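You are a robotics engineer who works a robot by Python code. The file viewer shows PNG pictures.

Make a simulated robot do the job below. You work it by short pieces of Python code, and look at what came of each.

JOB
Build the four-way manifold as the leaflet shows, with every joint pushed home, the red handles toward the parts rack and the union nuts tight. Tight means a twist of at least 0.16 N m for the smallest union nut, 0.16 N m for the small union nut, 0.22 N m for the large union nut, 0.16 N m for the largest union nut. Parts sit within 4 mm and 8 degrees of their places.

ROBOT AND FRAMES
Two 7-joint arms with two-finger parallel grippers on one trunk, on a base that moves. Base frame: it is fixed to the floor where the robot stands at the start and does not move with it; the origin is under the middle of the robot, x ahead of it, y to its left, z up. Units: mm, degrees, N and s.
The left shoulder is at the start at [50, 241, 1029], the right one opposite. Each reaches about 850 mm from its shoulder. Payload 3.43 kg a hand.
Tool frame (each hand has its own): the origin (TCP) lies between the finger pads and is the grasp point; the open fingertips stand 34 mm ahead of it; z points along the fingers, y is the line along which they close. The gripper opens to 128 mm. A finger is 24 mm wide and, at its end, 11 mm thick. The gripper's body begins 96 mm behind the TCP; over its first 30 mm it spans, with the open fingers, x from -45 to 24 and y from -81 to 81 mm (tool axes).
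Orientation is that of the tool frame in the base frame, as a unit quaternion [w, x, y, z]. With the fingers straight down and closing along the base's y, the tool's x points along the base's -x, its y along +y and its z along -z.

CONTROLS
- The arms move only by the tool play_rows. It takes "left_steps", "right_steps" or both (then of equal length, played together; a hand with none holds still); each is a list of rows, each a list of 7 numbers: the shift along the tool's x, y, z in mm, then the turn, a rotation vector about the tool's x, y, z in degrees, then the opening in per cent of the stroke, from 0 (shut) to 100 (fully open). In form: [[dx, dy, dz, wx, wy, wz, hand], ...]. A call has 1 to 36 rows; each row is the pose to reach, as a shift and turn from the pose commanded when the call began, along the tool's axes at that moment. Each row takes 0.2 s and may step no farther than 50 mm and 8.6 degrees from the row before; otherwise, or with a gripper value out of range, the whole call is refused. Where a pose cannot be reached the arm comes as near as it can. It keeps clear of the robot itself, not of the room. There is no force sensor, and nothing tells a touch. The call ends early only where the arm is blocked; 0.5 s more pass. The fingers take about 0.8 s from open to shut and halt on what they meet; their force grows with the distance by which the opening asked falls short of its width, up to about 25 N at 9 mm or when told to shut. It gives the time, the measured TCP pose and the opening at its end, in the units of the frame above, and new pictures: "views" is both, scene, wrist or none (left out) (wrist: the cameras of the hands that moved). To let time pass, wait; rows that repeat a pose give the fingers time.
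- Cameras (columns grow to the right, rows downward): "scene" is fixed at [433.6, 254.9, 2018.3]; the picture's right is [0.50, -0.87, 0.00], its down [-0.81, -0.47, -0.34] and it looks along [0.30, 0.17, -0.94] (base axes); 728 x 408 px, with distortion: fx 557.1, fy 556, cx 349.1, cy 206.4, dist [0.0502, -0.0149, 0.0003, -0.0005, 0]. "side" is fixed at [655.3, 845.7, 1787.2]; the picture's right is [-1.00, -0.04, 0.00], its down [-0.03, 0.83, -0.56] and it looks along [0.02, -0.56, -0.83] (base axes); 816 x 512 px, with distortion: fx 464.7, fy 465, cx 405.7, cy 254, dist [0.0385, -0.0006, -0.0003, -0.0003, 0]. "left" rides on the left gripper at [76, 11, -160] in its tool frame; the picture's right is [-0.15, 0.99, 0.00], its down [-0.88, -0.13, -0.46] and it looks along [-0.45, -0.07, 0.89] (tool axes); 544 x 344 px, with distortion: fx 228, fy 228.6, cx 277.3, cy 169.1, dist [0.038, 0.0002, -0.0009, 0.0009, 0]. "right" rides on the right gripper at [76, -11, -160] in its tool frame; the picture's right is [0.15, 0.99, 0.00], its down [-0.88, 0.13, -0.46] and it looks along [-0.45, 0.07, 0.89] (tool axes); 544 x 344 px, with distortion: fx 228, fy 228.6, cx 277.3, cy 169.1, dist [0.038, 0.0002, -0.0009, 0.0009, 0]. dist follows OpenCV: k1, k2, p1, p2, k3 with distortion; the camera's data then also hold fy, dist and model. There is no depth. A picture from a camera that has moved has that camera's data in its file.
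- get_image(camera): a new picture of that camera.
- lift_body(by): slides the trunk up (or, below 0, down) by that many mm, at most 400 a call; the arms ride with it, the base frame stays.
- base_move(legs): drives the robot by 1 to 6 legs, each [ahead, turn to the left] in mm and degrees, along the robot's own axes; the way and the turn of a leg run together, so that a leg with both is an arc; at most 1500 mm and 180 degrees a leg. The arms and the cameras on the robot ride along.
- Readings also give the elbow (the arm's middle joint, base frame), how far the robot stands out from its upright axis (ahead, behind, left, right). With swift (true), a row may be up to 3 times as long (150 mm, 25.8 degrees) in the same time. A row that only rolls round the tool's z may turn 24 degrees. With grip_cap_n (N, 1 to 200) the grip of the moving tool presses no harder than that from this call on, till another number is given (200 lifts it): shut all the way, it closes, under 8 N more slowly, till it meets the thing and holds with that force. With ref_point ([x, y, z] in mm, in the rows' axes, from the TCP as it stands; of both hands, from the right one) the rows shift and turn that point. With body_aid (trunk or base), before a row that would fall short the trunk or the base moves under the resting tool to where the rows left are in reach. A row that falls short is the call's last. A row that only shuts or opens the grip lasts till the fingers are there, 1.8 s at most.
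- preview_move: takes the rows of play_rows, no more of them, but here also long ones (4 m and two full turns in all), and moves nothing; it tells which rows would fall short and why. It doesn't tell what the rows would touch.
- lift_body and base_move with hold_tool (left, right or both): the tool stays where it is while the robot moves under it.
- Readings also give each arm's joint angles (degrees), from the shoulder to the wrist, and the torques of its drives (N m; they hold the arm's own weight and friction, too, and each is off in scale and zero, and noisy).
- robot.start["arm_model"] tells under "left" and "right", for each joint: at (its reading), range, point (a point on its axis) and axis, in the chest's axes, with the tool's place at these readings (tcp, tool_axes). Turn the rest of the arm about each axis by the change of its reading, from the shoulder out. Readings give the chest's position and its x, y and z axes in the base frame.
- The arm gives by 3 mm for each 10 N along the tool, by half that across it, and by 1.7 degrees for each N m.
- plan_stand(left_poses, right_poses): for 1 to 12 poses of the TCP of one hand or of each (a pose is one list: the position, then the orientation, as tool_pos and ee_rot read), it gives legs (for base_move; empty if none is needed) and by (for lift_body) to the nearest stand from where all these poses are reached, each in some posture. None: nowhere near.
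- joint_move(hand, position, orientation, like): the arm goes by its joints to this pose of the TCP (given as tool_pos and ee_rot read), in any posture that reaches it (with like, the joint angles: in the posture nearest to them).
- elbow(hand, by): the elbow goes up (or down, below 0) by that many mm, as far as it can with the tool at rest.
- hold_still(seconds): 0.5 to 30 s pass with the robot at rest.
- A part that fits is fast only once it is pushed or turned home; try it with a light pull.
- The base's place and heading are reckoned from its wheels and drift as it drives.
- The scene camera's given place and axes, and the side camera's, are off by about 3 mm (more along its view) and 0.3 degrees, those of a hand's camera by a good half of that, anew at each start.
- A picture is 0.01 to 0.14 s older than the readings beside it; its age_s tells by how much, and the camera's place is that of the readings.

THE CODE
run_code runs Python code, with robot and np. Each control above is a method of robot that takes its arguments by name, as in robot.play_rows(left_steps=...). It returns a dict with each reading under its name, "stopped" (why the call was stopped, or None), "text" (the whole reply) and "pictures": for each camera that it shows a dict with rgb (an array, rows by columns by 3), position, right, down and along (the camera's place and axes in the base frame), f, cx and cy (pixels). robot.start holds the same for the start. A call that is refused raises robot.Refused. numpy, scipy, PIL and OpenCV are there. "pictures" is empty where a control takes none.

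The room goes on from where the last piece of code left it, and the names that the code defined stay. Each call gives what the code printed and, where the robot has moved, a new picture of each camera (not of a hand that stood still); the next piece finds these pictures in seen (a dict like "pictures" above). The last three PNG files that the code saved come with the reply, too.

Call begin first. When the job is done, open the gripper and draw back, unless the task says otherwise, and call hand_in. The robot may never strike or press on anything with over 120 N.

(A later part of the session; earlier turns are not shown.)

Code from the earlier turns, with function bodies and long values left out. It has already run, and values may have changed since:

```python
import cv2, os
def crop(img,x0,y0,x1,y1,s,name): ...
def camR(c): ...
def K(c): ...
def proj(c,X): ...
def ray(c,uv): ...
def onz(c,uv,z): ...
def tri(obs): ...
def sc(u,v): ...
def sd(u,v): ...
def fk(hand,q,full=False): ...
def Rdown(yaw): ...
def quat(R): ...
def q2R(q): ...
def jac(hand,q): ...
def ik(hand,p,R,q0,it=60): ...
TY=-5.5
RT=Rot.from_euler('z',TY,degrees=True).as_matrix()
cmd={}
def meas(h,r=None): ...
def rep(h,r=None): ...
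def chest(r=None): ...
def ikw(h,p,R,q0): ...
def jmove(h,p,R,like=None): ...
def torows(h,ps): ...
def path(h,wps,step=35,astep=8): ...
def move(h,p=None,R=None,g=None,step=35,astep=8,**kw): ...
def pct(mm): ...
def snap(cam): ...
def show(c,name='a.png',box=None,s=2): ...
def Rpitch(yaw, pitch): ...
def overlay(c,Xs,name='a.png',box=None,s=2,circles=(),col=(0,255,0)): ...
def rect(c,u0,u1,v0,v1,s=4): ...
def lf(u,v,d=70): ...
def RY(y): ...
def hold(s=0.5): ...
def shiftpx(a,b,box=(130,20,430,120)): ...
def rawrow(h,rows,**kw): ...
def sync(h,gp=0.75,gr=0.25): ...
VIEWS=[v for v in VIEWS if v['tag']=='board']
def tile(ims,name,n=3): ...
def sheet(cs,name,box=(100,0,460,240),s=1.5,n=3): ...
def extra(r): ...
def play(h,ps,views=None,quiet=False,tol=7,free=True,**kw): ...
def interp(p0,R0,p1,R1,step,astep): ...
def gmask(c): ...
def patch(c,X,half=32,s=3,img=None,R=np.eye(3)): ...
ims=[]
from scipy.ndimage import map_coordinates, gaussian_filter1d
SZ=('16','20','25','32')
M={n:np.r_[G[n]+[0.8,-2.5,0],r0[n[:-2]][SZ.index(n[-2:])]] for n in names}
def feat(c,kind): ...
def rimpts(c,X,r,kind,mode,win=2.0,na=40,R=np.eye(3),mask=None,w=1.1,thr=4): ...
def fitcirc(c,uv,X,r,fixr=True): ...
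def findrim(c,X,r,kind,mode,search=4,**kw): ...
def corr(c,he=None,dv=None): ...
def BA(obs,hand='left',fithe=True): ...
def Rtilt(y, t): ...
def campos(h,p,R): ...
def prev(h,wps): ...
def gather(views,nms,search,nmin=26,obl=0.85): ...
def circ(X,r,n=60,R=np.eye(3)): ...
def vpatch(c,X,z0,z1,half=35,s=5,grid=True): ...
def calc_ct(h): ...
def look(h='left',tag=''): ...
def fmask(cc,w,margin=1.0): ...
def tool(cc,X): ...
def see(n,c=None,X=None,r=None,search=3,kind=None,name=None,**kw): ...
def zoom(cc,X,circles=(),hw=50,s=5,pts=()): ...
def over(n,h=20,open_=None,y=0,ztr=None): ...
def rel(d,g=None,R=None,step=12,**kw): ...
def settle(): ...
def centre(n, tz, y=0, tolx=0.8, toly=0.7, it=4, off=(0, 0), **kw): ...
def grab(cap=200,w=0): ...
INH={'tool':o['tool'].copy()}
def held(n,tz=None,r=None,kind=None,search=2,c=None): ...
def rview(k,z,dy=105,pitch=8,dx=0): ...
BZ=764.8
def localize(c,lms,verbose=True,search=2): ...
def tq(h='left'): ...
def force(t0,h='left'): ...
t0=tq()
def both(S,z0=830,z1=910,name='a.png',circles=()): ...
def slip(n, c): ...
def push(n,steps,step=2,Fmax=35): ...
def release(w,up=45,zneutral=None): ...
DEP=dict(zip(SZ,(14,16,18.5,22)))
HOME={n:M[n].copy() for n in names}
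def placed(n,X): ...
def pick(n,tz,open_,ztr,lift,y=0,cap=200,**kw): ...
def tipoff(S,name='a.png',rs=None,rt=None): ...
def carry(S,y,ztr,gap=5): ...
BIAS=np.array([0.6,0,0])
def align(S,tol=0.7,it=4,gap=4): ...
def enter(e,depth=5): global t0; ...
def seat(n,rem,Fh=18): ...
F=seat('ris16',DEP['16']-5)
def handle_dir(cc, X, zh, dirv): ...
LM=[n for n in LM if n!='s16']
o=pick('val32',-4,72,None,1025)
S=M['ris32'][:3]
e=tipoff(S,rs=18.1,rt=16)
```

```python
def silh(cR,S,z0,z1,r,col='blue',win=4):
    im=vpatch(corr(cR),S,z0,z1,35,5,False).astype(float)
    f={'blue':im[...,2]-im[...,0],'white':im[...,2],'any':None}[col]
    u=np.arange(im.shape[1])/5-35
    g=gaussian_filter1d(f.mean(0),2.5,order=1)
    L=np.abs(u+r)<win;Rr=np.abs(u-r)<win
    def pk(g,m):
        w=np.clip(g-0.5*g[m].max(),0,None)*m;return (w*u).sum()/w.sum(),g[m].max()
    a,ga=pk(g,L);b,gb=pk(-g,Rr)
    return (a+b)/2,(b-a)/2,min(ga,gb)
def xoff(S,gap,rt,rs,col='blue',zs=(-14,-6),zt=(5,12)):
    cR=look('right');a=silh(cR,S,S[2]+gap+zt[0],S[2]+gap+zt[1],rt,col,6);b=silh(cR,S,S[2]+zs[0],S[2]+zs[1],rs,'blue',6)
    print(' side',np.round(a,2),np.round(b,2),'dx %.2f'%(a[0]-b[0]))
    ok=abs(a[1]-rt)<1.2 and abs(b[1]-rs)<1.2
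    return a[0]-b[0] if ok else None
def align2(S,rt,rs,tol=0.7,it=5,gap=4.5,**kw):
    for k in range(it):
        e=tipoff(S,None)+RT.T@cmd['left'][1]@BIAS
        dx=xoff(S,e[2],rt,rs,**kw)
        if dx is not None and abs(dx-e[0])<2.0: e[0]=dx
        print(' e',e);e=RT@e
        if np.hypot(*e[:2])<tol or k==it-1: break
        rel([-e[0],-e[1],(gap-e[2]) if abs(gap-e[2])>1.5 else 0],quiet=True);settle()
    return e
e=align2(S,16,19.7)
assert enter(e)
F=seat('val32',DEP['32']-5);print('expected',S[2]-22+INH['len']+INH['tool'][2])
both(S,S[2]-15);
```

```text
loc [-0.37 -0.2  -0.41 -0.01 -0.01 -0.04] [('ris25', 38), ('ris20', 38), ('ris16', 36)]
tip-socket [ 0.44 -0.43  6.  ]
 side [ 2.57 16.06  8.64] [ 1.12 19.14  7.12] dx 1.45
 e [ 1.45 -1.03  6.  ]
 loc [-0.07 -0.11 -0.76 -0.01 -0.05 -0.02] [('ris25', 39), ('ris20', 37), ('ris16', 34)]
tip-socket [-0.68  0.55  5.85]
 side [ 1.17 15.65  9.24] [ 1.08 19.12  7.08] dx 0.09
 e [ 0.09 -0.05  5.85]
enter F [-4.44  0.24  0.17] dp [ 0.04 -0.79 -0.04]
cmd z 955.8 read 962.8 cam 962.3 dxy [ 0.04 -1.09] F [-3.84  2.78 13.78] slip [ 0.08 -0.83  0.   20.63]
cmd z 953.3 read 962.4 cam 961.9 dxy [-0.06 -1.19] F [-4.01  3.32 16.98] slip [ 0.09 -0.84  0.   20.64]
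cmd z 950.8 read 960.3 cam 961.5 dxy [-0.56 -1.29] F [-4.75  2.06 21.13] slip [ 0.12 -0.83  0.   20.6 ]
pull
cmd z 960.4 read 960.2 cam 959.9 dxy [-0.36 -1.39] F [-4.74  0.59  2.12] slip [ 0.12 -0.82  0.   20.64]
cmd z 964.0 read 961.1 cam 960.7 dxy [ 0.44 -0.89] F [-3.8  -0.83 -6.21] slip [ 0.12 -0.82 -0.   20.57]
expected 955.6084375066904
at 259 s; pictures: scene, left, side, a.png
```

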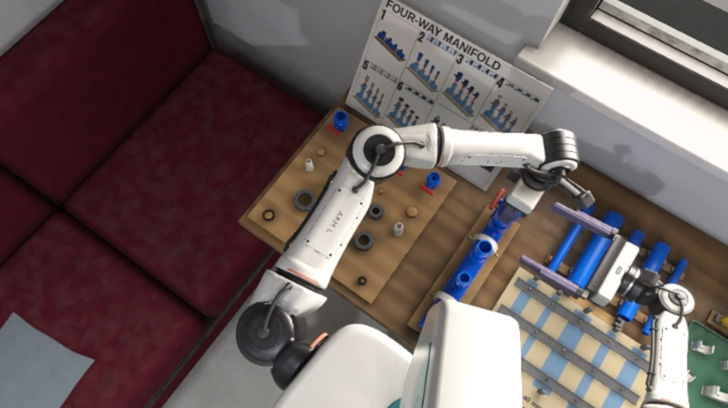

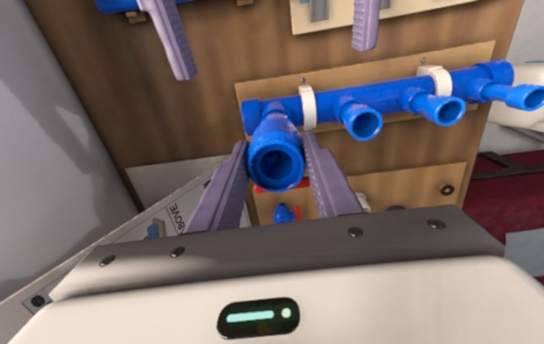

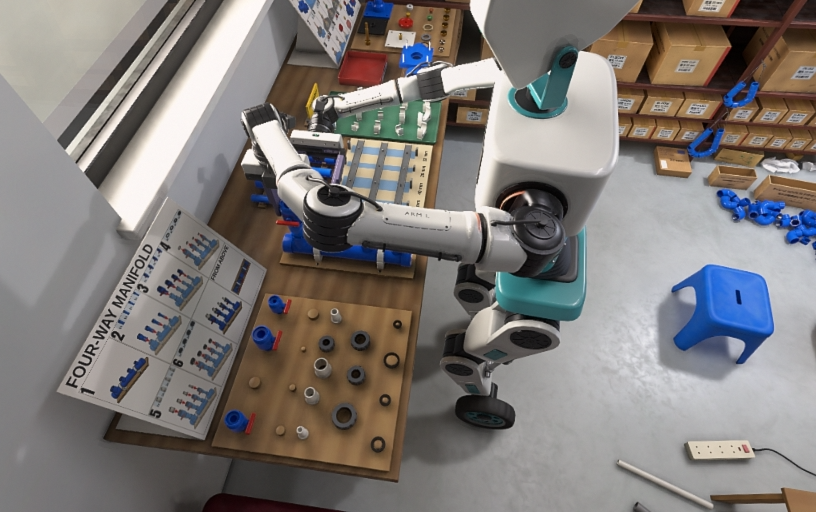

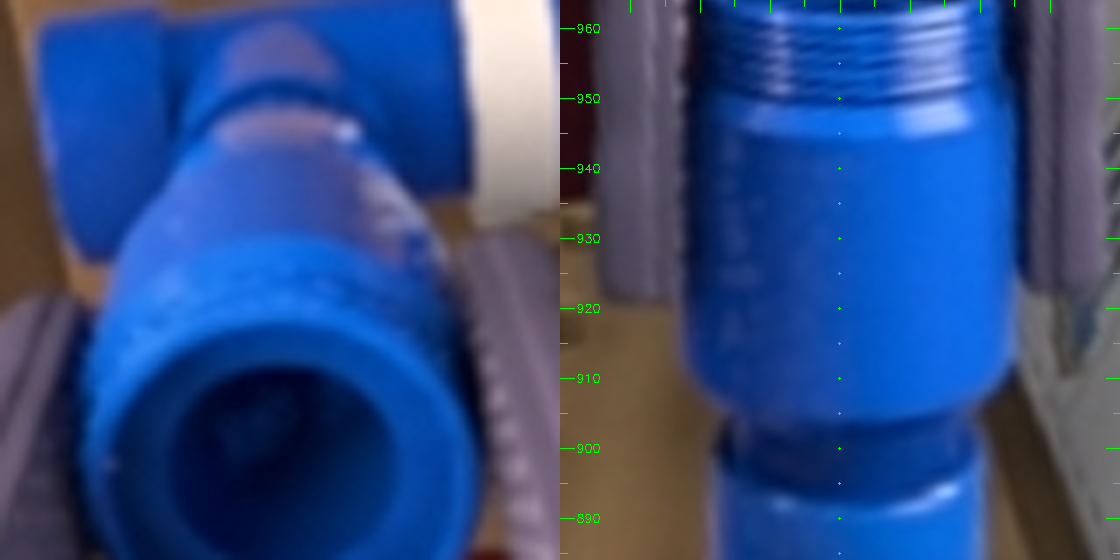

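```python
push('val32',[8,4,3,3,3],Fmax=33)
both(S,S[2]-15);
```

```text
cmd z 956.0 read 961.1 cam 960.7 dxy [ 0.34 -0.99] F [-4.78  1.91 12.26] slip [ 0.12 -0.84 -0.   20.6 ]
cmd z 952.0 read 961.0 cam 961.9 dxy [ 0.14 -0.79] F [-6.19  1.4  18.53] slip [ 0.11 -0.86 -0.   20.61]
cmd z 949.0 read 960.9 cam 959.4 dxy [-0.76 -0.99] F [-5.44  2.96 24.22] slip [ 0.11 -0.87  0.   20.62]
cmd z 946.0 read 956.1 cam 955.7 dxy [-0.36 -0.89] F [-3.56  1.04 20.45] slip [ 0.13 -0.91  0.01 20.62]
cmd z 943.0 read 956.0 cam 955.2 dxy [-0.06 -0.99] F [-5.16  3.28 26.61] slip [ 0.13 -0.87  0.   20.6 ]
at 265 s; pictures: scene, left, side, a.png
```

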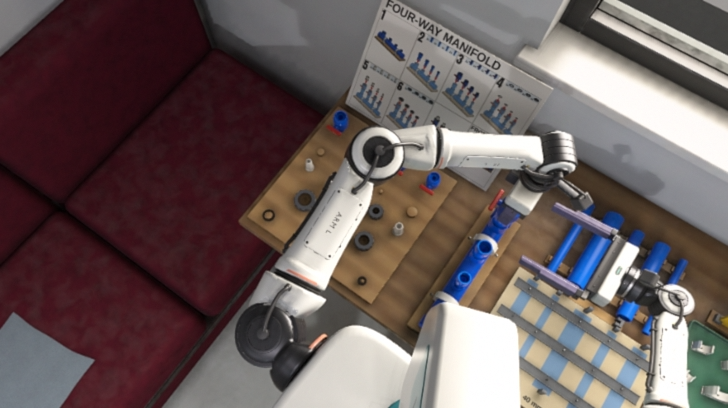

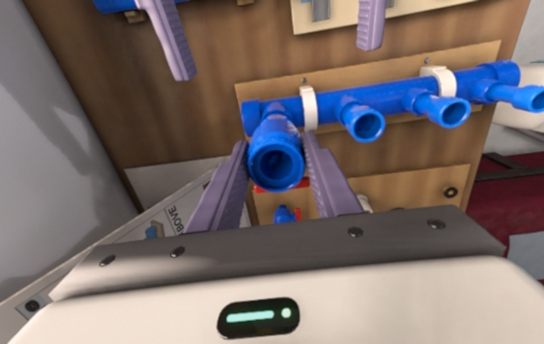

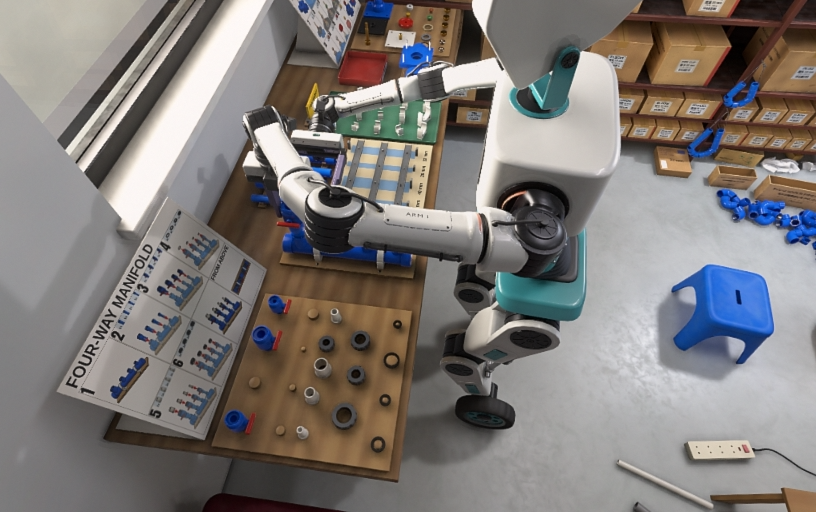

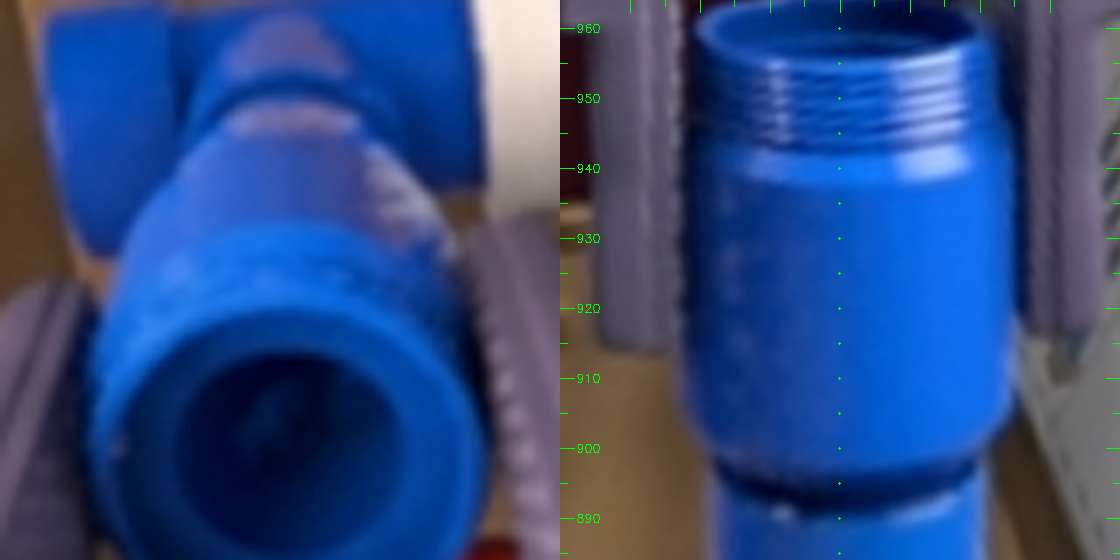

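```python
push('val32',[2,2],Fmax=36);print('pull');push('val32',[-12,-4,-2.5])
ims=[]
vs=[v for v in VIEWS[:24] if v['hand']=='left' and np.hypot(*(v['position'][:2]-M['s32'][:2]))<100]
for v in vs:
    cc=corr(v);X=M['s32'][:3]
    im=zoom(cc,X,[circ(X-[0,0,22],14.0,30)],25,12);im2=zoom(cc,X,[],25,12)
    ims+=[(255*(im2/255.)**0.55).astype(np.uint8),(255*(im/255.)**0.55).astype(np.uint8)]
print(len(vs));tile(ims[:6],'a.png',2)
```

```text
cmd z 941.0 read 955.9 cam 955.1 dxy [ 0.04 -1.09] F [-6.43  5.16 30.85] slip [ 0.1  -0.94  0.   20.6 ]
STOPPED/OFF clock: 266.2
left_tool_pos: [947.5, 158.2, 955.9]
left_ee_rot: [0.001, -0.675, 0.738, 0.0]
left_grip_width: 47.1
left_joint angles: [99.4, 13.8, -105.3, 65.3, -76.2, 82.3, -35.7]
left_joint torques: [4.95, -1.22, -0.5, -0.55, -1.4, -1.37, -0.02]
left_elbow: [781.4, 403.9, 1226.1]
right_tool_pos: [927.4, 57.5, 927.5]
right_ee_rot: [-0.441, 0.557, 0.509, 0.486]
right_grip_width: 128.2
right_joint angles: [56.1, 21.8, -61.0, 47.4, -37.7, 73.0, -99.0]
right_joint torques: [21.63, 0.49, 3.76, 2.67, 1.44, 0.19, 0.06]
right_elbow: [618.3, -210.1, 1022.0]
left joints allow a turn about the tool's z of: [130.0, -210.0]
trunk travel left (down, up): [-352.0, 49.0]
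robot x, y, heading: [379.6, 179.8, -10.1]
stands out: [648.0, 280.0, 367.0, 410.0]
chest position: [379.7, 174.8, 1181.4]
chest axes: [[0.9843, -0.1763, 0.0031], [0.1763, 0.9843, 0.0001], [-0.003, 0.0005, 1.0]]
left t 266.2 p [947.5 158.2 955.9] dp [ 0.04 -1.09 16.93] dR [ 0.15 -0.09  0.26] w 47.1 q [  99.   14. -105.   65.  -76.   82.  -36.] stop None
Traceback (most recent call last):
  File "code41", line 2, in <module>
    push('val32',[2,2],Fmax=36);print('pull');push('val32',[-12,-4,-2.5])
    ~~~~^^^^^^^^^^^^^^^^^^^^^^^
  File "code31", line 9, in push
    p=cmd['left'][0];play('left',path('left',[(p+[0,0,-dz],None,None,step)]),free=False,quiet=True,tol=16);hold(0.5)
                     ~~~~^^^^^^^^^^^^^^^^^^^^^^^^^^^^^^^^^^^^^^^^^^^^^^^^^^^^^^^^^^^^^^^^^^^^^^^^^^^^^^^^^
  File "code18", line 17, in play
    print('STOPPED/OFF',r['text']);rep(h);cmd[h]=meas(h);raise RuntimeError('stopped')
                                                         ^^^^^^^^^^^^^^^^^^^^^^^^^^^^^
RuntimeError: stopped
at 266 s; pictures: scene, side
```

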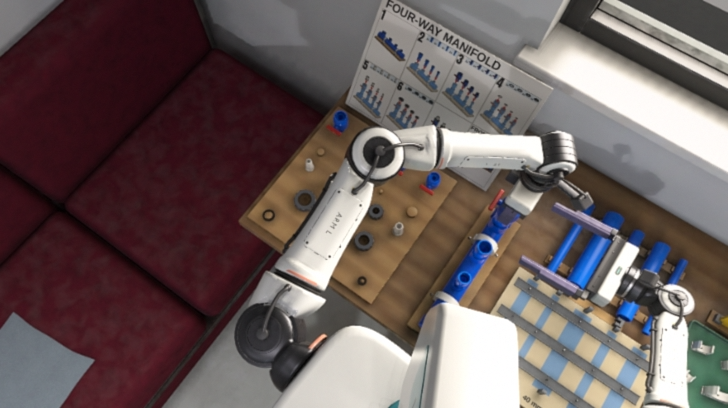

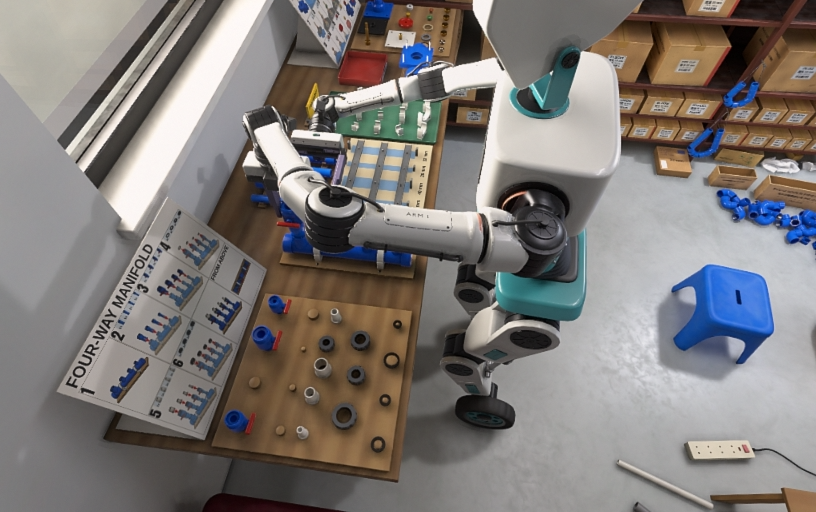

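```python
cmd['left']=(np.array([947.46,159.29,939.0]),RY(-90))
push('val32',[-12,-4,-2.5,-1.5])
ims=[]
vs=[v for v in VIEWS[:24] if v['hand']=='left' and np.hypot(*(v['position'][:2]-M['s32'][:2]))<100]
for v in vs:
    cc=corr(v);X=M['s32'][:3]
    im=zoom(cc,X,[circ(X-[0,0,22],14.0,30)],25,12);im2=zoom(cc,X,[],25,12)
    ims+=[(255*(im2/255.)**0.55).astype(np.uint8),(255*(im/255.)**0.55).astype(np.uint8)]
print(len(vs));tile(ims[:6],'a.png',2)
```

```text
cmd z 951.0 read 955.9 cam 955.1 dxy [ 0.04 -0.99] F [-2.03  0.9   7.81] slip [ 0.07 -0.93  0.   20.6 ]
cmd z 955.0 read 955.9 cam 955.1 dxy [ 0.14 -0.89] F [-3.32 -1.01 -0.71] slip [ 0.08 -0.93  0.   20.59]
cmd z 957.5 read 954.9 cam 956.5 dxy [ 0.24 -1.29] F [-3.97 -0.53 -4.95] slip [ 0.06 -0.93  0.   20.59]
cmd z 959.0 read 955.0 cam 956.5 dxy [ 0.24 -1.29] F [-4.07 -0.58 -6.73] slip [ 0.03 -0.89  0.   20.6 ]
3
at 271 s; pictures: scene, side, a.png
```

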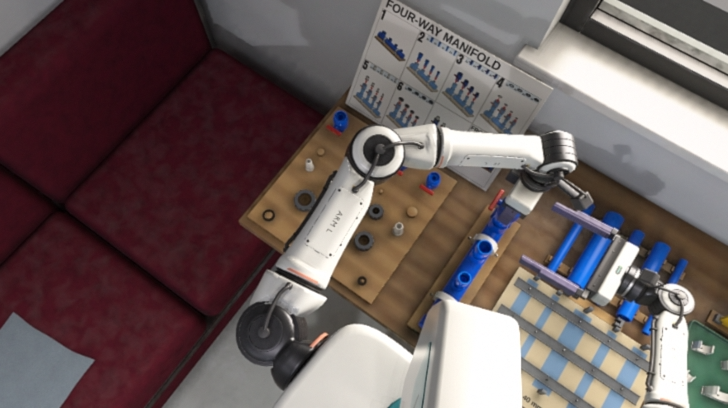

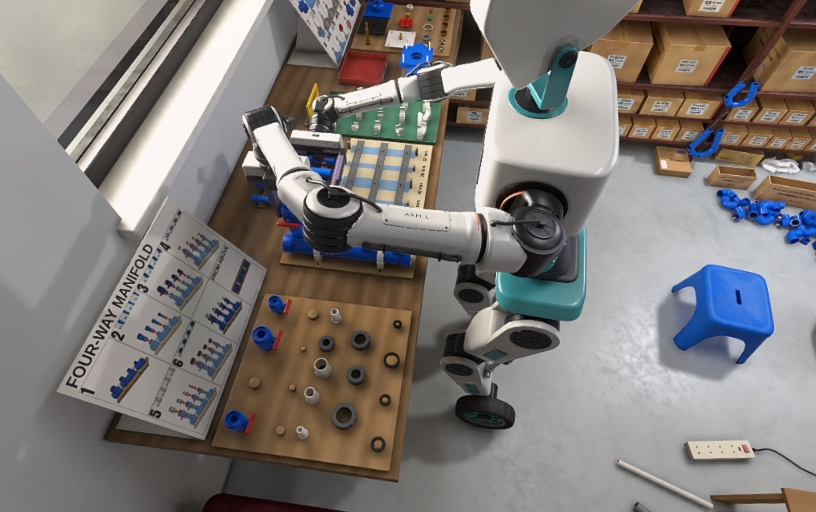

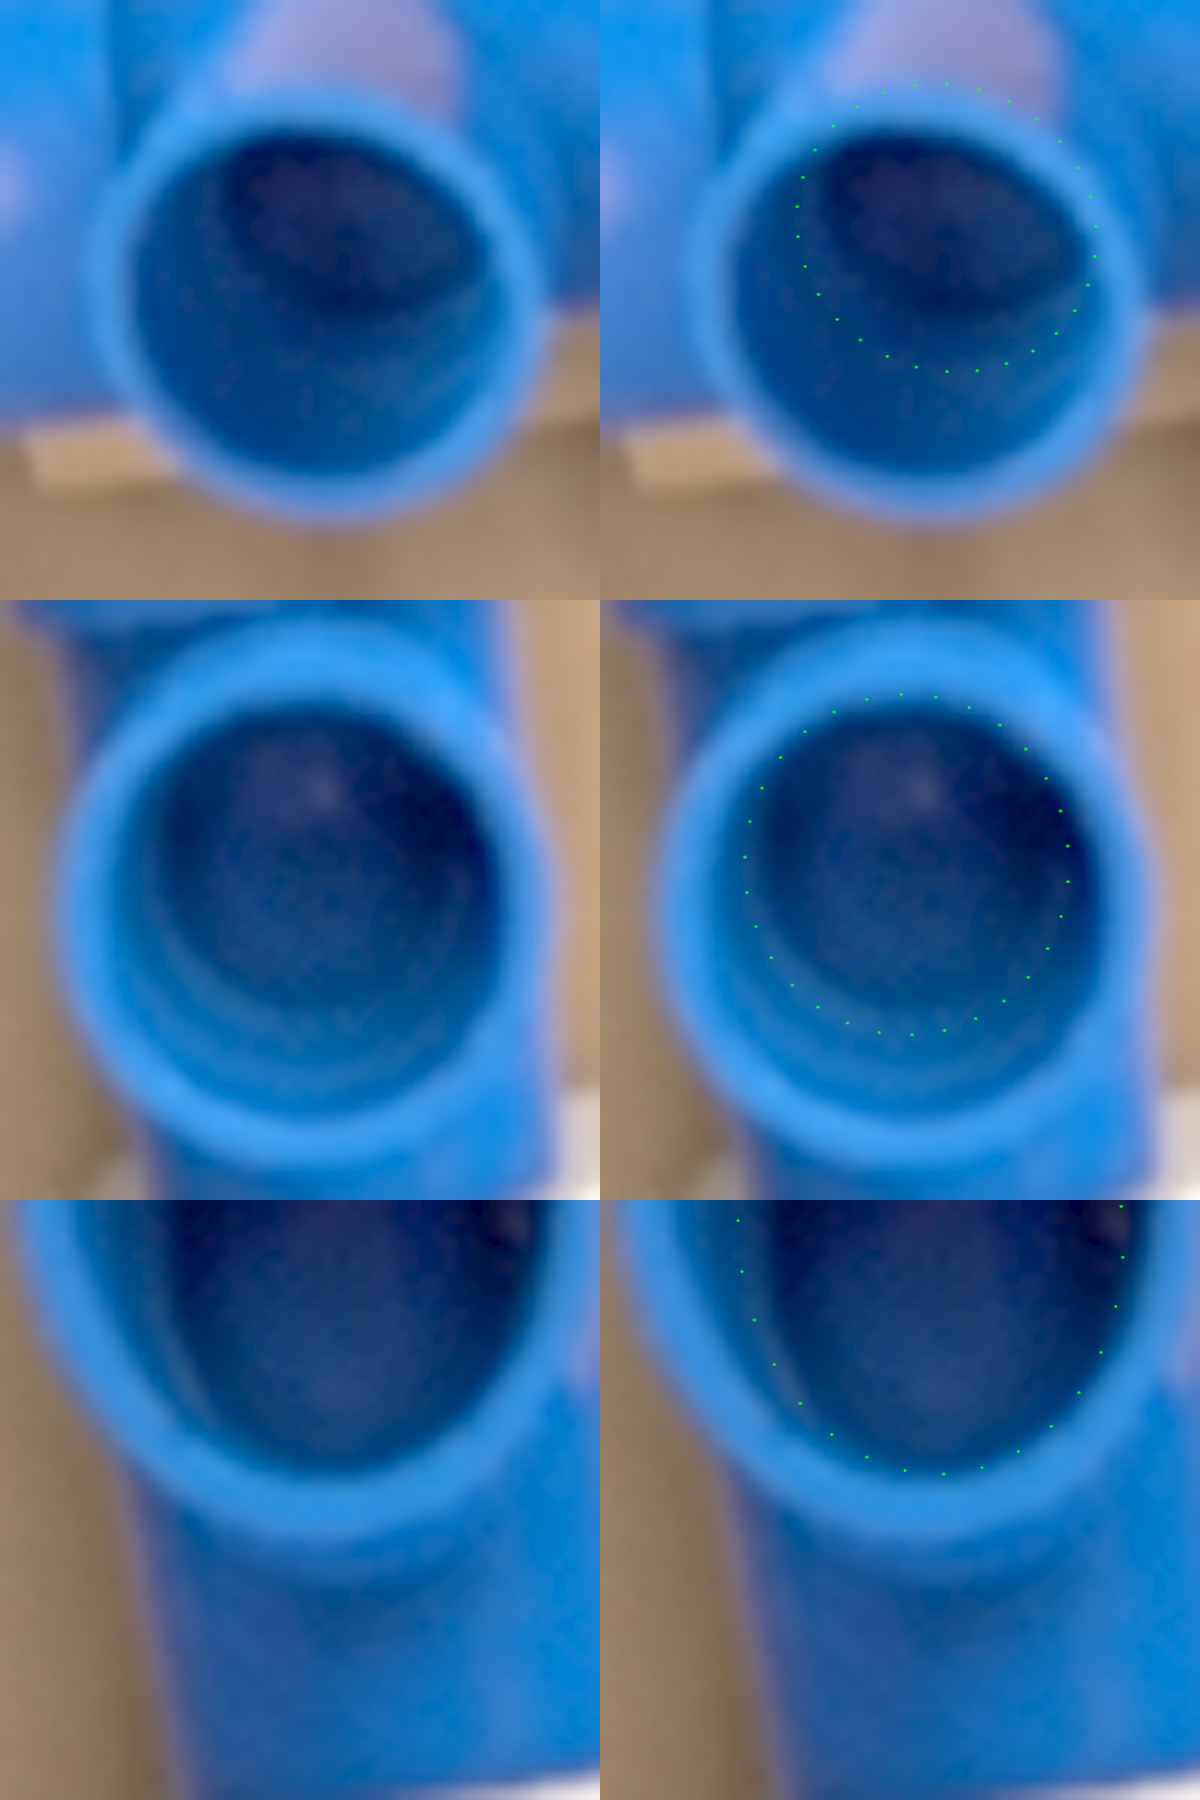

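```python
def seat(n,zexp,Fh=25,Fmax=34):
    def st(dz):
        p=cmd['left'][0];play('left',path('left',[(p+[0,0,-dz],None,None,2)]),free=False,quiet=True,tol=22);hold(0.5)
        F=force(t0);pm=meas('left')[0];c=look();zc=corr(c)['tcp'][0][2]
        print('cmd z %.1f read %.1f cam %.1f'%(cmd['left'][0][2],pm[2],zc),'dxy',(pm-cmd['left'][0])[:2],'F',F,'slip',slip(n,c));return F[2],(pm[2]+zc)/2
    print('expected',zexp)
    F,z=st(cmd['left'][0][2]-zexp-2)
    for k in range(9):
        F,z=st(4 if F<15 else 2.5)
        if F>Fmax or (F>Fh and z<zexp+1.5): break
    print('pull');F,_=st(-(F/2.1))
    F,_=st(-(F+6)/2.3)
    return F,z-zexp
VL={k:HOME['val'+k][2]-BZ for k in SZ}
def vtop(k): return M['s'+k][:3]+[0,0,50-DEP[k]+VL[k]]
release(64,55);o=placed('val32',vtop('32'));LM.remove('ris32');LM.append('val32')
print(handle_dir(o['cc'],M['val32'],vtop('32')[2]-37,RT[:,1]))
o=pick('val25',-2,64,1030,1070)
INH['shape']=[(0,18.5),(14,20.5),(52,20.5),(INH['len'],12.5)]
rview('25',922,dx=-5)
S=M['ris25'][:3];carry(S,-90,1070,gap=6);e=align2(S,12.5,15.9);tipoff(S,rs=14.7,rt=12.5)
```

```text
left t 274.5 p [ 949.   160.8 1011.3] dp [0.19 2.24 1.64] dR [-0.02 -0.02  0.23] w 63.9 q [ 104.   14. -102.   64.  -74.   88.  -37.] stop None
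 loc [-0.56  0.7  -1.2   0.02  0.01  0.03] [('val16', 32), ('ris25', 35), ('ris20', 38), ('ris16', 37)]
 see val32 X [948.57 158.32 960.65] tool [ 2.89  0.35 50.42] r 20.48 n 37 rms 0.20
(np.float64(91.10519593509642), np.float64(63.2621372976783), array([ 3.43, 38.07]))
left t 278.6 p [988.  425.  887.5] dp [-1.4  -0.73  0.84] dR [ 0.11 -0.12 -0.  ] w 63.9 q [  98.   45. -115.   72.  -78.   73.   28.] stop None
 see val25 X [988.35 424.96 837.66] tool [ 0.02 -2.57 50.11] r 17.27 n 36 rms 0.18
 see val25 X [991.77 425.28 837.66] tool [-0.43  2.11 -2.78] r 17.07 n 39 rms 0.25
 see val25 X [988.78 425.43 837.66] tool [-0.51  0.72 -1.31] r 17.09 n 38 rms 0.23
 see val25 X [989.54 426.83 837.66] tool [ 0.24  0.19 -1.33] r 17.11 n 38 rms 0.22
left t 284.2 p [989.1 424.8 836.8] dp [ 0.35 -0.55  0.25] dR [ 0.08 -0.18 -0.  ] w 40.2 q [  92.   44. -117.   69.  -79.   67.   27.] stop None
 see val25 X [989.72 426.74 837.66] tool [ 0.02 -0.09 -1.32] r 17.25 n 20 rms 0.20
left t 287.8 p [ 989.1  424.  1067.8] dp [ 0.35 -1.35 -2.2 ] dR [ 0.08 -0.18 -0.  ] w 40.2 q [ 116.   43. -112.   67.  -72.   94.   26.] stop None
 see val25 X [ 990.75  423.63 1070.2 ] tool [ 0.08  0.37 -1.34] r 17.20 n 22 rms 0.26
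right t 288.9 p [844.8  64.  921.2] dp [ 1.51  0.35 -0.8 ] dR [-0.09  0.01 -0.19] w 128.2 q [ 45.  37. -60.  79. -39.  60. -94.] stop None
left t 292.9 p [859.9 167.4 973.3] dp [ 1.24 -0.5  -0.06] dR [0.1  0.4  0.07] w 40.2 q [ 105.   22. -104.   92.  -76.   82.  -19.] stop None
 loc [-0.66 -0.17 -0.77 -0.02 -0.22  0.11] [('ris20', 40), ('ris16', 34), ('val32', 35)]
tip-socket [1.19 0.34 6.25]
 side [ 3.26 12.27  9.05] [ 1.38 15.71  7.76] dx 1.88
 e [ 1.88 -0.26  6.25]
 loc [ 0.    0.29 -1.52 -0.01 -0.31  0.13] [('ris20', 40), ('ris16', 36), ('val32', 36)]
tip-socket [-0.93  0.41  4.61]
 side [ 1.18 12.24  7.16] [ 1.36 15.69  6.46] dx -0.17
 e [-0.17 -0.19  4.61]
 loc [-0.01  0.28 -1.52 -0.01 -0.31  0.12] [('ris20', 40), ('ris16', 36), ('val32', 36)]
tip-socket [-0.94  0.41  4.61]
at 294 s; pictures: scene, right, left, side, a.png
```

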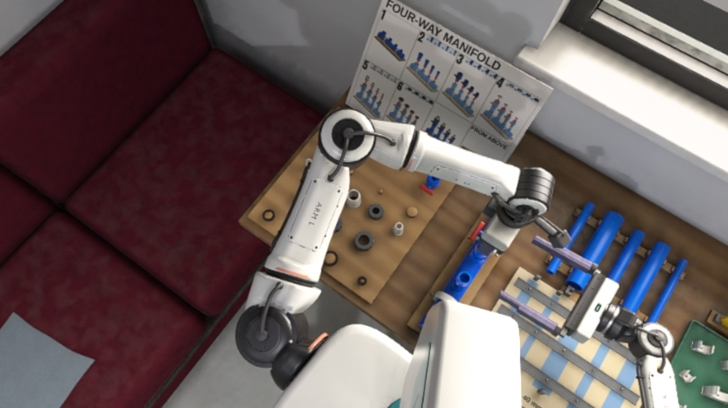

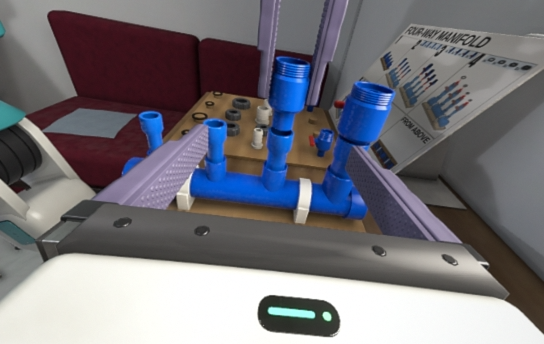

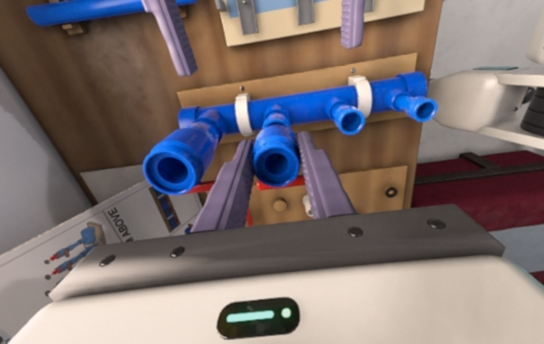

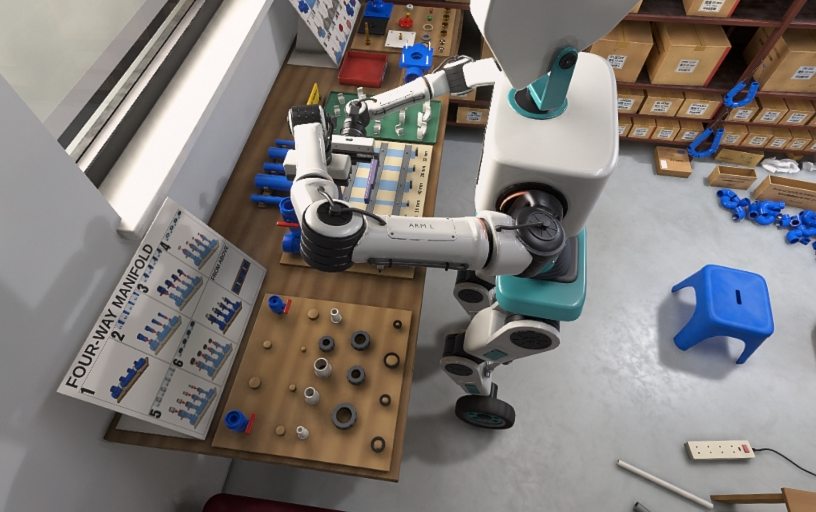

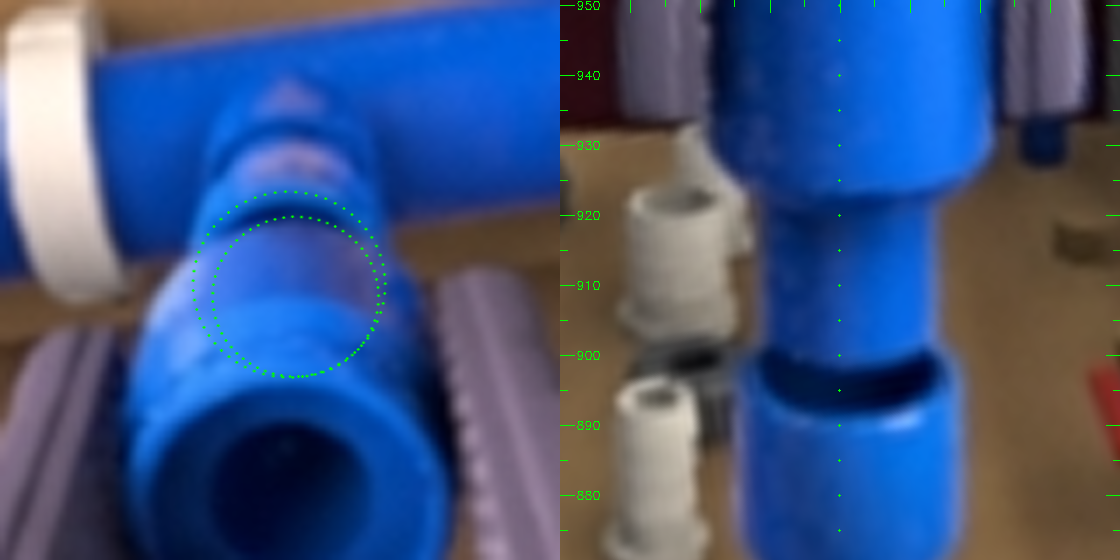

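```python
assert enter(e)
F,dz=seat('val25',S[2]-DEP['25']+INH['len']+INH['tool'][2]);print(F,dz)
both(S,S[2]-15);
```

```text
enter F [ 0.92 -2.58  0.47] dp [-2.06 -0.69 -1.56]
expected 948.8576416684725
cmd z 950.9 read 952.8 cam 954.1 dxy [-0.66  0.11] F [ 0.84 -0.05 10.01] slip [-0.24 -1.17  0.   17.06]
cmd z 946.9 read 952.8 cam 953.0 dxy [-0.26  0.01] F [ 0.89 -0.04 15.63] slip [-0.21 -1.13  0.   17.04]
cmd z 944.4 read 952.0 cam 953.4 dxy [-0.46 -0.09] F [-0.1   2.09 20.52] slip [-0.23 -1.18  0.   17.08]
cmd z 941.9 read 947.4 cam 948.3 dxy [-0.46  0.01] F [-1.39  1.1  17.96] slip [-0.22 -1.11 -0.   17.05]
cmd z 939.4 read 947.4 cam 948.4 dxy [-0.56 -0.09] F [-0.25  2.8  23.22] slip [-0.21 -1.16  0.   17.09]
cmd z 936.9 read 947.3 cam 948.4 dxy [-0.66 -0.09] F [-0.49  3.42 27.44] slip [-0.23 -1.11  0.   17.06]
pull
cmd z 949.9 read 947.4 cam 948.8 dxy [-0.76  0.21] F [ 2.66 -3.74  0.6 ] slip [-0.24 -1.14  0.   17.09]
cmd z 952.8 read 947.4 cam 948.2 dxy [-0.46  0.31] F [ 0.33 -4.1  -5.73] slip [-0.27 -1.15  0.   17.09]
-5.729947823665167 -1.0167848673968365
at 309 s; pictures: scene, left, side, a.png
```

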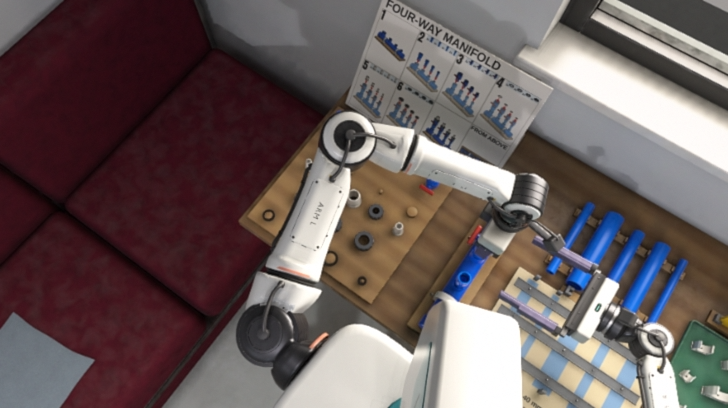

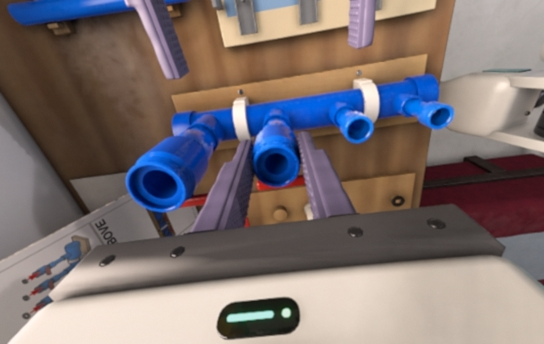

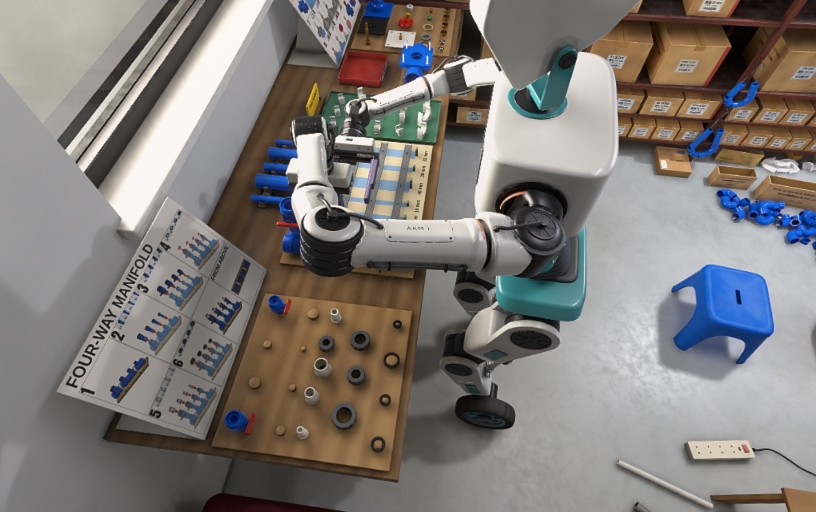

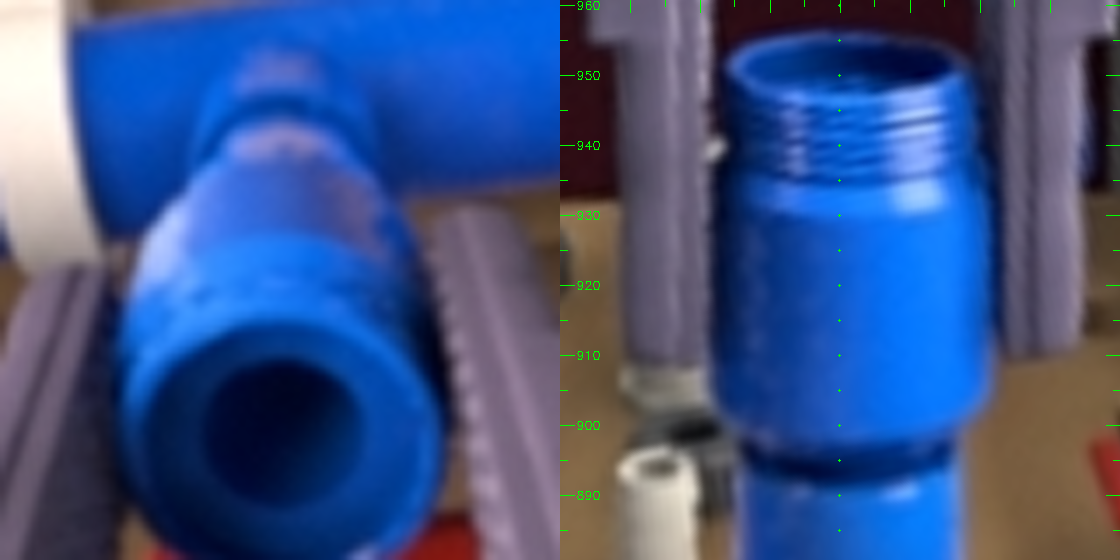

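```python
release(58,55);o=placed('val25',vtop('25'));LM.remove('ris25');LM.append('val25')
print(handle_dir(o['cc'],M['val25'],vtop('25')[2]-34,RT[:,1]))
o=pick('val20',0,58,1030,1060);INH['tool'][1]=-0.4
INH['shape']=[(0,16),(14,18),(48,18),(INH['len'],10)]
rview('20',920,dx=-5)
S=M['ris20'][:3];carry(S,-90,1060,gap=6);e=align2(S,10,13.2);tipoff(S,rs=12.1,rt=10)
```

```text
left t 312.3 p [ 858.3  168.7 1000.9] dp [ 0.17  0.43 -0.11] dR [ 0.07  0.2  -0.03] w 57.9 q [ 107.   23. -103.   91.  -74.   84.  -19.] stop None
 loc [-0.14  0.12 -0.89  0.01 -0.07  0.13] [('tail20', 37), ('ris20', 37), ('ris16', 36), ('val32', 29)]
 see val25 X [858.81 167.37 950.19] tool [ 1.67 -1.28 49.67] r 16.96 n 37 rms 0.22
(np.float64(90.68385998672113), np.float64(52.186388833202194), array([ 3.18, 34.77]))
left t 316.9 p [1006.8  604.   879.7] dp [-0.32 -1.16  0.45] dR [-0.12 -0.11 -0.12] w 57.9 q [  92.   54. -111.   49.  -76.   76.   -2.] stop None
 see val20 X [1005.09  604.8   830.25] tool [-0.08 -0.28 51.2 ] r 14.71 n 37 rms 0.19
 see val20 X [1006.11  605.89  830.25] tool [-0.45 -0.57 -1.09] r 14.73 n 38 rms 0.23
left t 320.7 p [1006.   605.4  827.1] dp [-0.22  0.29 -0.34] dR [-0.18 -0.08 -0.09] w 34.8 q [  85.   51. -110.   44.  -75.   71.   -4.] stop None
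 see val20 X [1006.18  605.52  830.25] tool [-0.22 -0.1  -1.09] r 15.10 n 19 rms 0.19
left t 323.7 p [1008.1  604.7 1061.1] dp [ 1.88 -0.41  1.1 ] dR [-0.18 -0.08 -0.09] w 34.8 q [ 112.   51. -110.   43.  -78.   98.   -4.] stop None
 see val20 X [1008.44  606.01 1062.93] tool [-0.21  0.1  -1.09] r 15.07 n 20 rms 0.20
right t 324.8 p [763.7  71.1 918.8] dp [-0.33 -0.33 -1.2 ] dR [-0.09  0.02  0.04] w 128.2 q [ 35.  48. -59.  98. -39.  51. -94.] stop None
left t 329.4 p [778.2 173.9 961.8] dp [-0.43 -1.16 -2.03] dR [ 0.33  0.15 -0.01] w 34.8 q [ 106.   25. -105.  110.  -78.   78.   -4.] stop None
 loc [ 0.28  1.35 -0.55 -0.05  0.    0.14] [('tail20', 26), ('ris16', 38), ('val25', 39)]
tip-socket [-0.75  0.59  5.29]
 side [0.23 9.65 7.58] [ 0.56 13.12  6.56] dx -0.33
 e [-0.33 -0.01  5.29]
 loc [ 0.27  1.37 -0.49 -0.05  0.    0.13] [('tail20', 26), ('ris16', 38), ('val25', 38)]
tip-socket [-0.76  0.6   5.35]
at 330 s; pictures: scene, right, left, side, a.png
```

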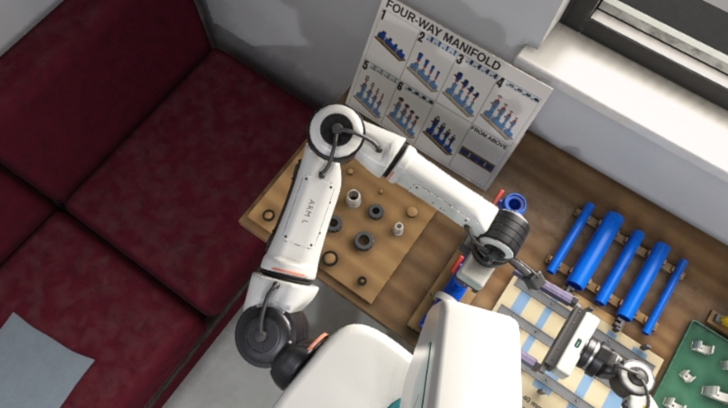

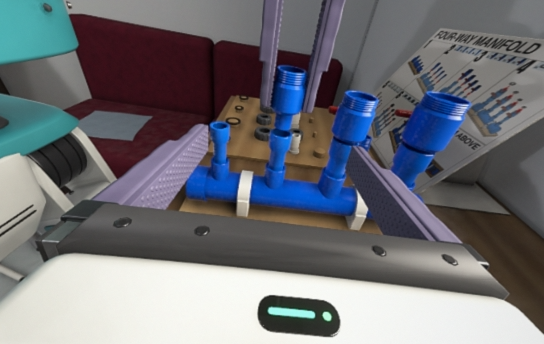

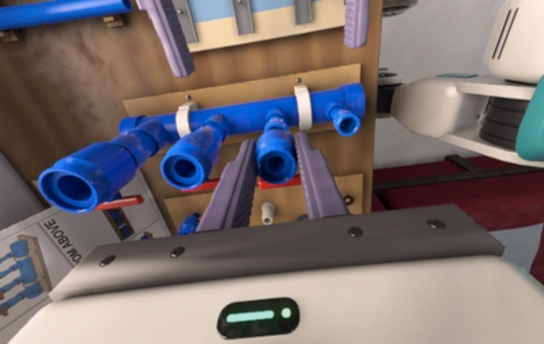

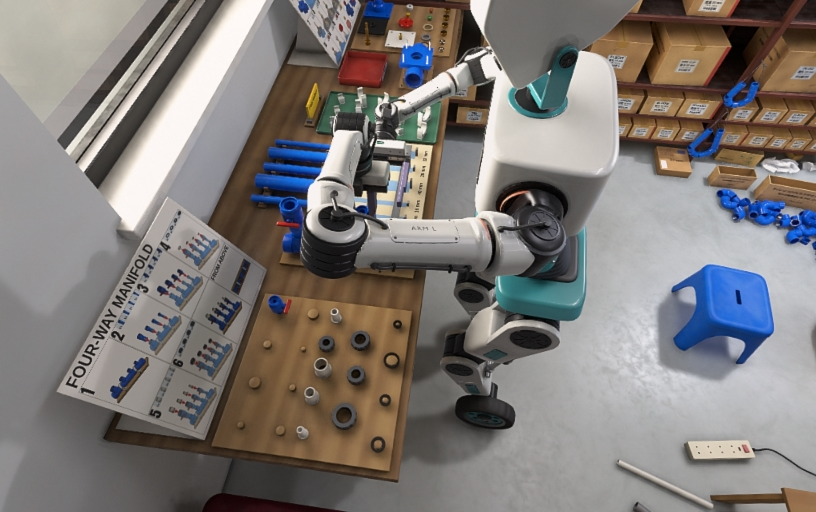

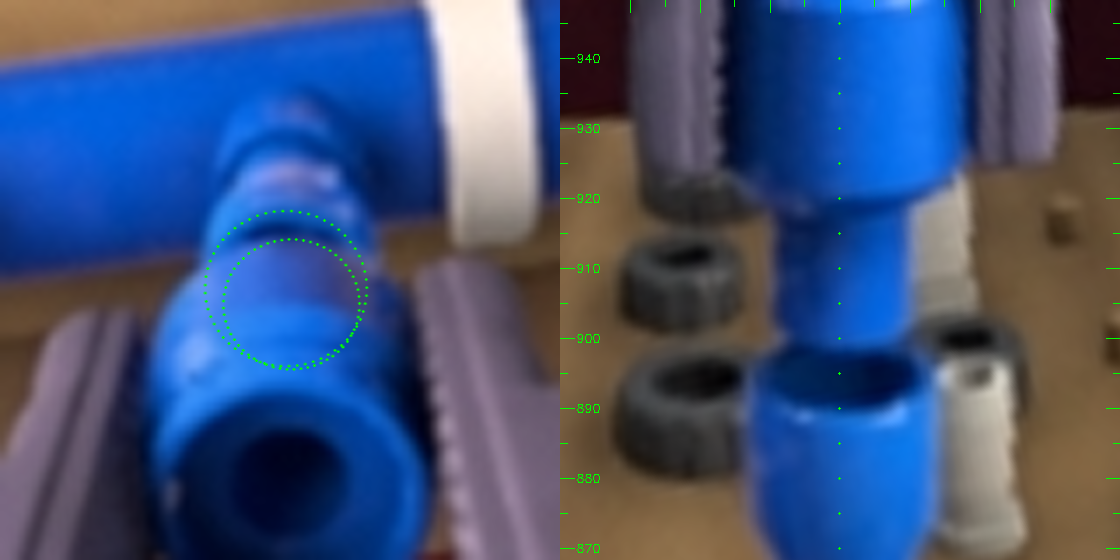

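```python
assert enter(e,7)
F,dz=seat('val20',S[2]-DEP['20']+INH['len']+INH['tool'][2]);print(F,dz)
both(S,S[2]-15,name='b.png')
assert F<-3 and abs(dz)<1.8
release(52,55);o=placed('val20',vtop('20'));LM.remove('ris20');LM.append('val20')
print(handle_dir(o['cc'],M['val20'],vtop('20')[2]-31,RT[:,1]))
o=pick('val16',0,54,1030,1055);INH['tool'][1]=-0.4
INH['shape']=[(0,14),(14,16),(44,16),(INH['len'],8)]
rview('16',918,dx=15)
S=M['ris16'][:3];carry(S,-90,1055,gap=6);e=align2(S,8,11.3);tipoff(S,rs=10.1,rt=8)
```

```text
enter F [ 1.84 -0.33  0.68] dp [-1.29 -0.57  1.49]
expected 941.8304486834821
cmd z 943.8 read 945.7 cam 946.1 dxy [-1.19  1.43] F [1.46 1.01 6.64] slip [ 0.31 -0.55 -0.   14.76]
cmd z 939.8 read 944.7 cam 945.5 dxy [-0.29  1.53] F [ 1.3   2.4  12.48] slip [ 0.29 -0.53 -0.   14.73]
cmd z 935.8 read 944.1 cam 943.8 dxy [-0.79  1.43] F [ 1.09  3.88 18.44] slip [ 0.3  -0.51 -0.   14.8 ]
cmd z 933.3 read 940.9 cam 942.2 dxy [-0.79  0.53] F [ 1.17  3.23 16.39] slip [ 0.36 -0.46 -0.   14.83]
cmd z 930.8 read 939.0 cam 940.1 dxy [-0.29 -0.67] F [ 0.59  4.76 22.75] slip [ 0.36 -0.44 -0.   14.81]
cmd z 928.3 read 939.0 cam 940.1 dxy [-0.29 -0.67] F [ 0.56  5.85 25.58] slip [ 0.37 -0.38 -0.   14.79]
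pull
cmd z 940.5 read 939.9 cam 940.9 dxy [-0.99  0.43] F [ 1.93 -4.35 -1.76] slip [ 0.36 -0.5   0.   14.74]
cmd z 942.4 read 939.9 cam 941.0 dxy [-0.89  0.33] F [ 1.3  -4.13 -6.43] slip [ 0.35 -0.47  0.   14.73]
-6.43408035819904 -2.2976537599562334
Traceback (most recent call last):
  File "code46", line 5, in <module>
    assert F<-3 and abs(dz)<1.8
           ^^^^^^^^^^^^^^^^^^^^
AssertionError
at 344 s; pictures: scene, left, side, b.png
```

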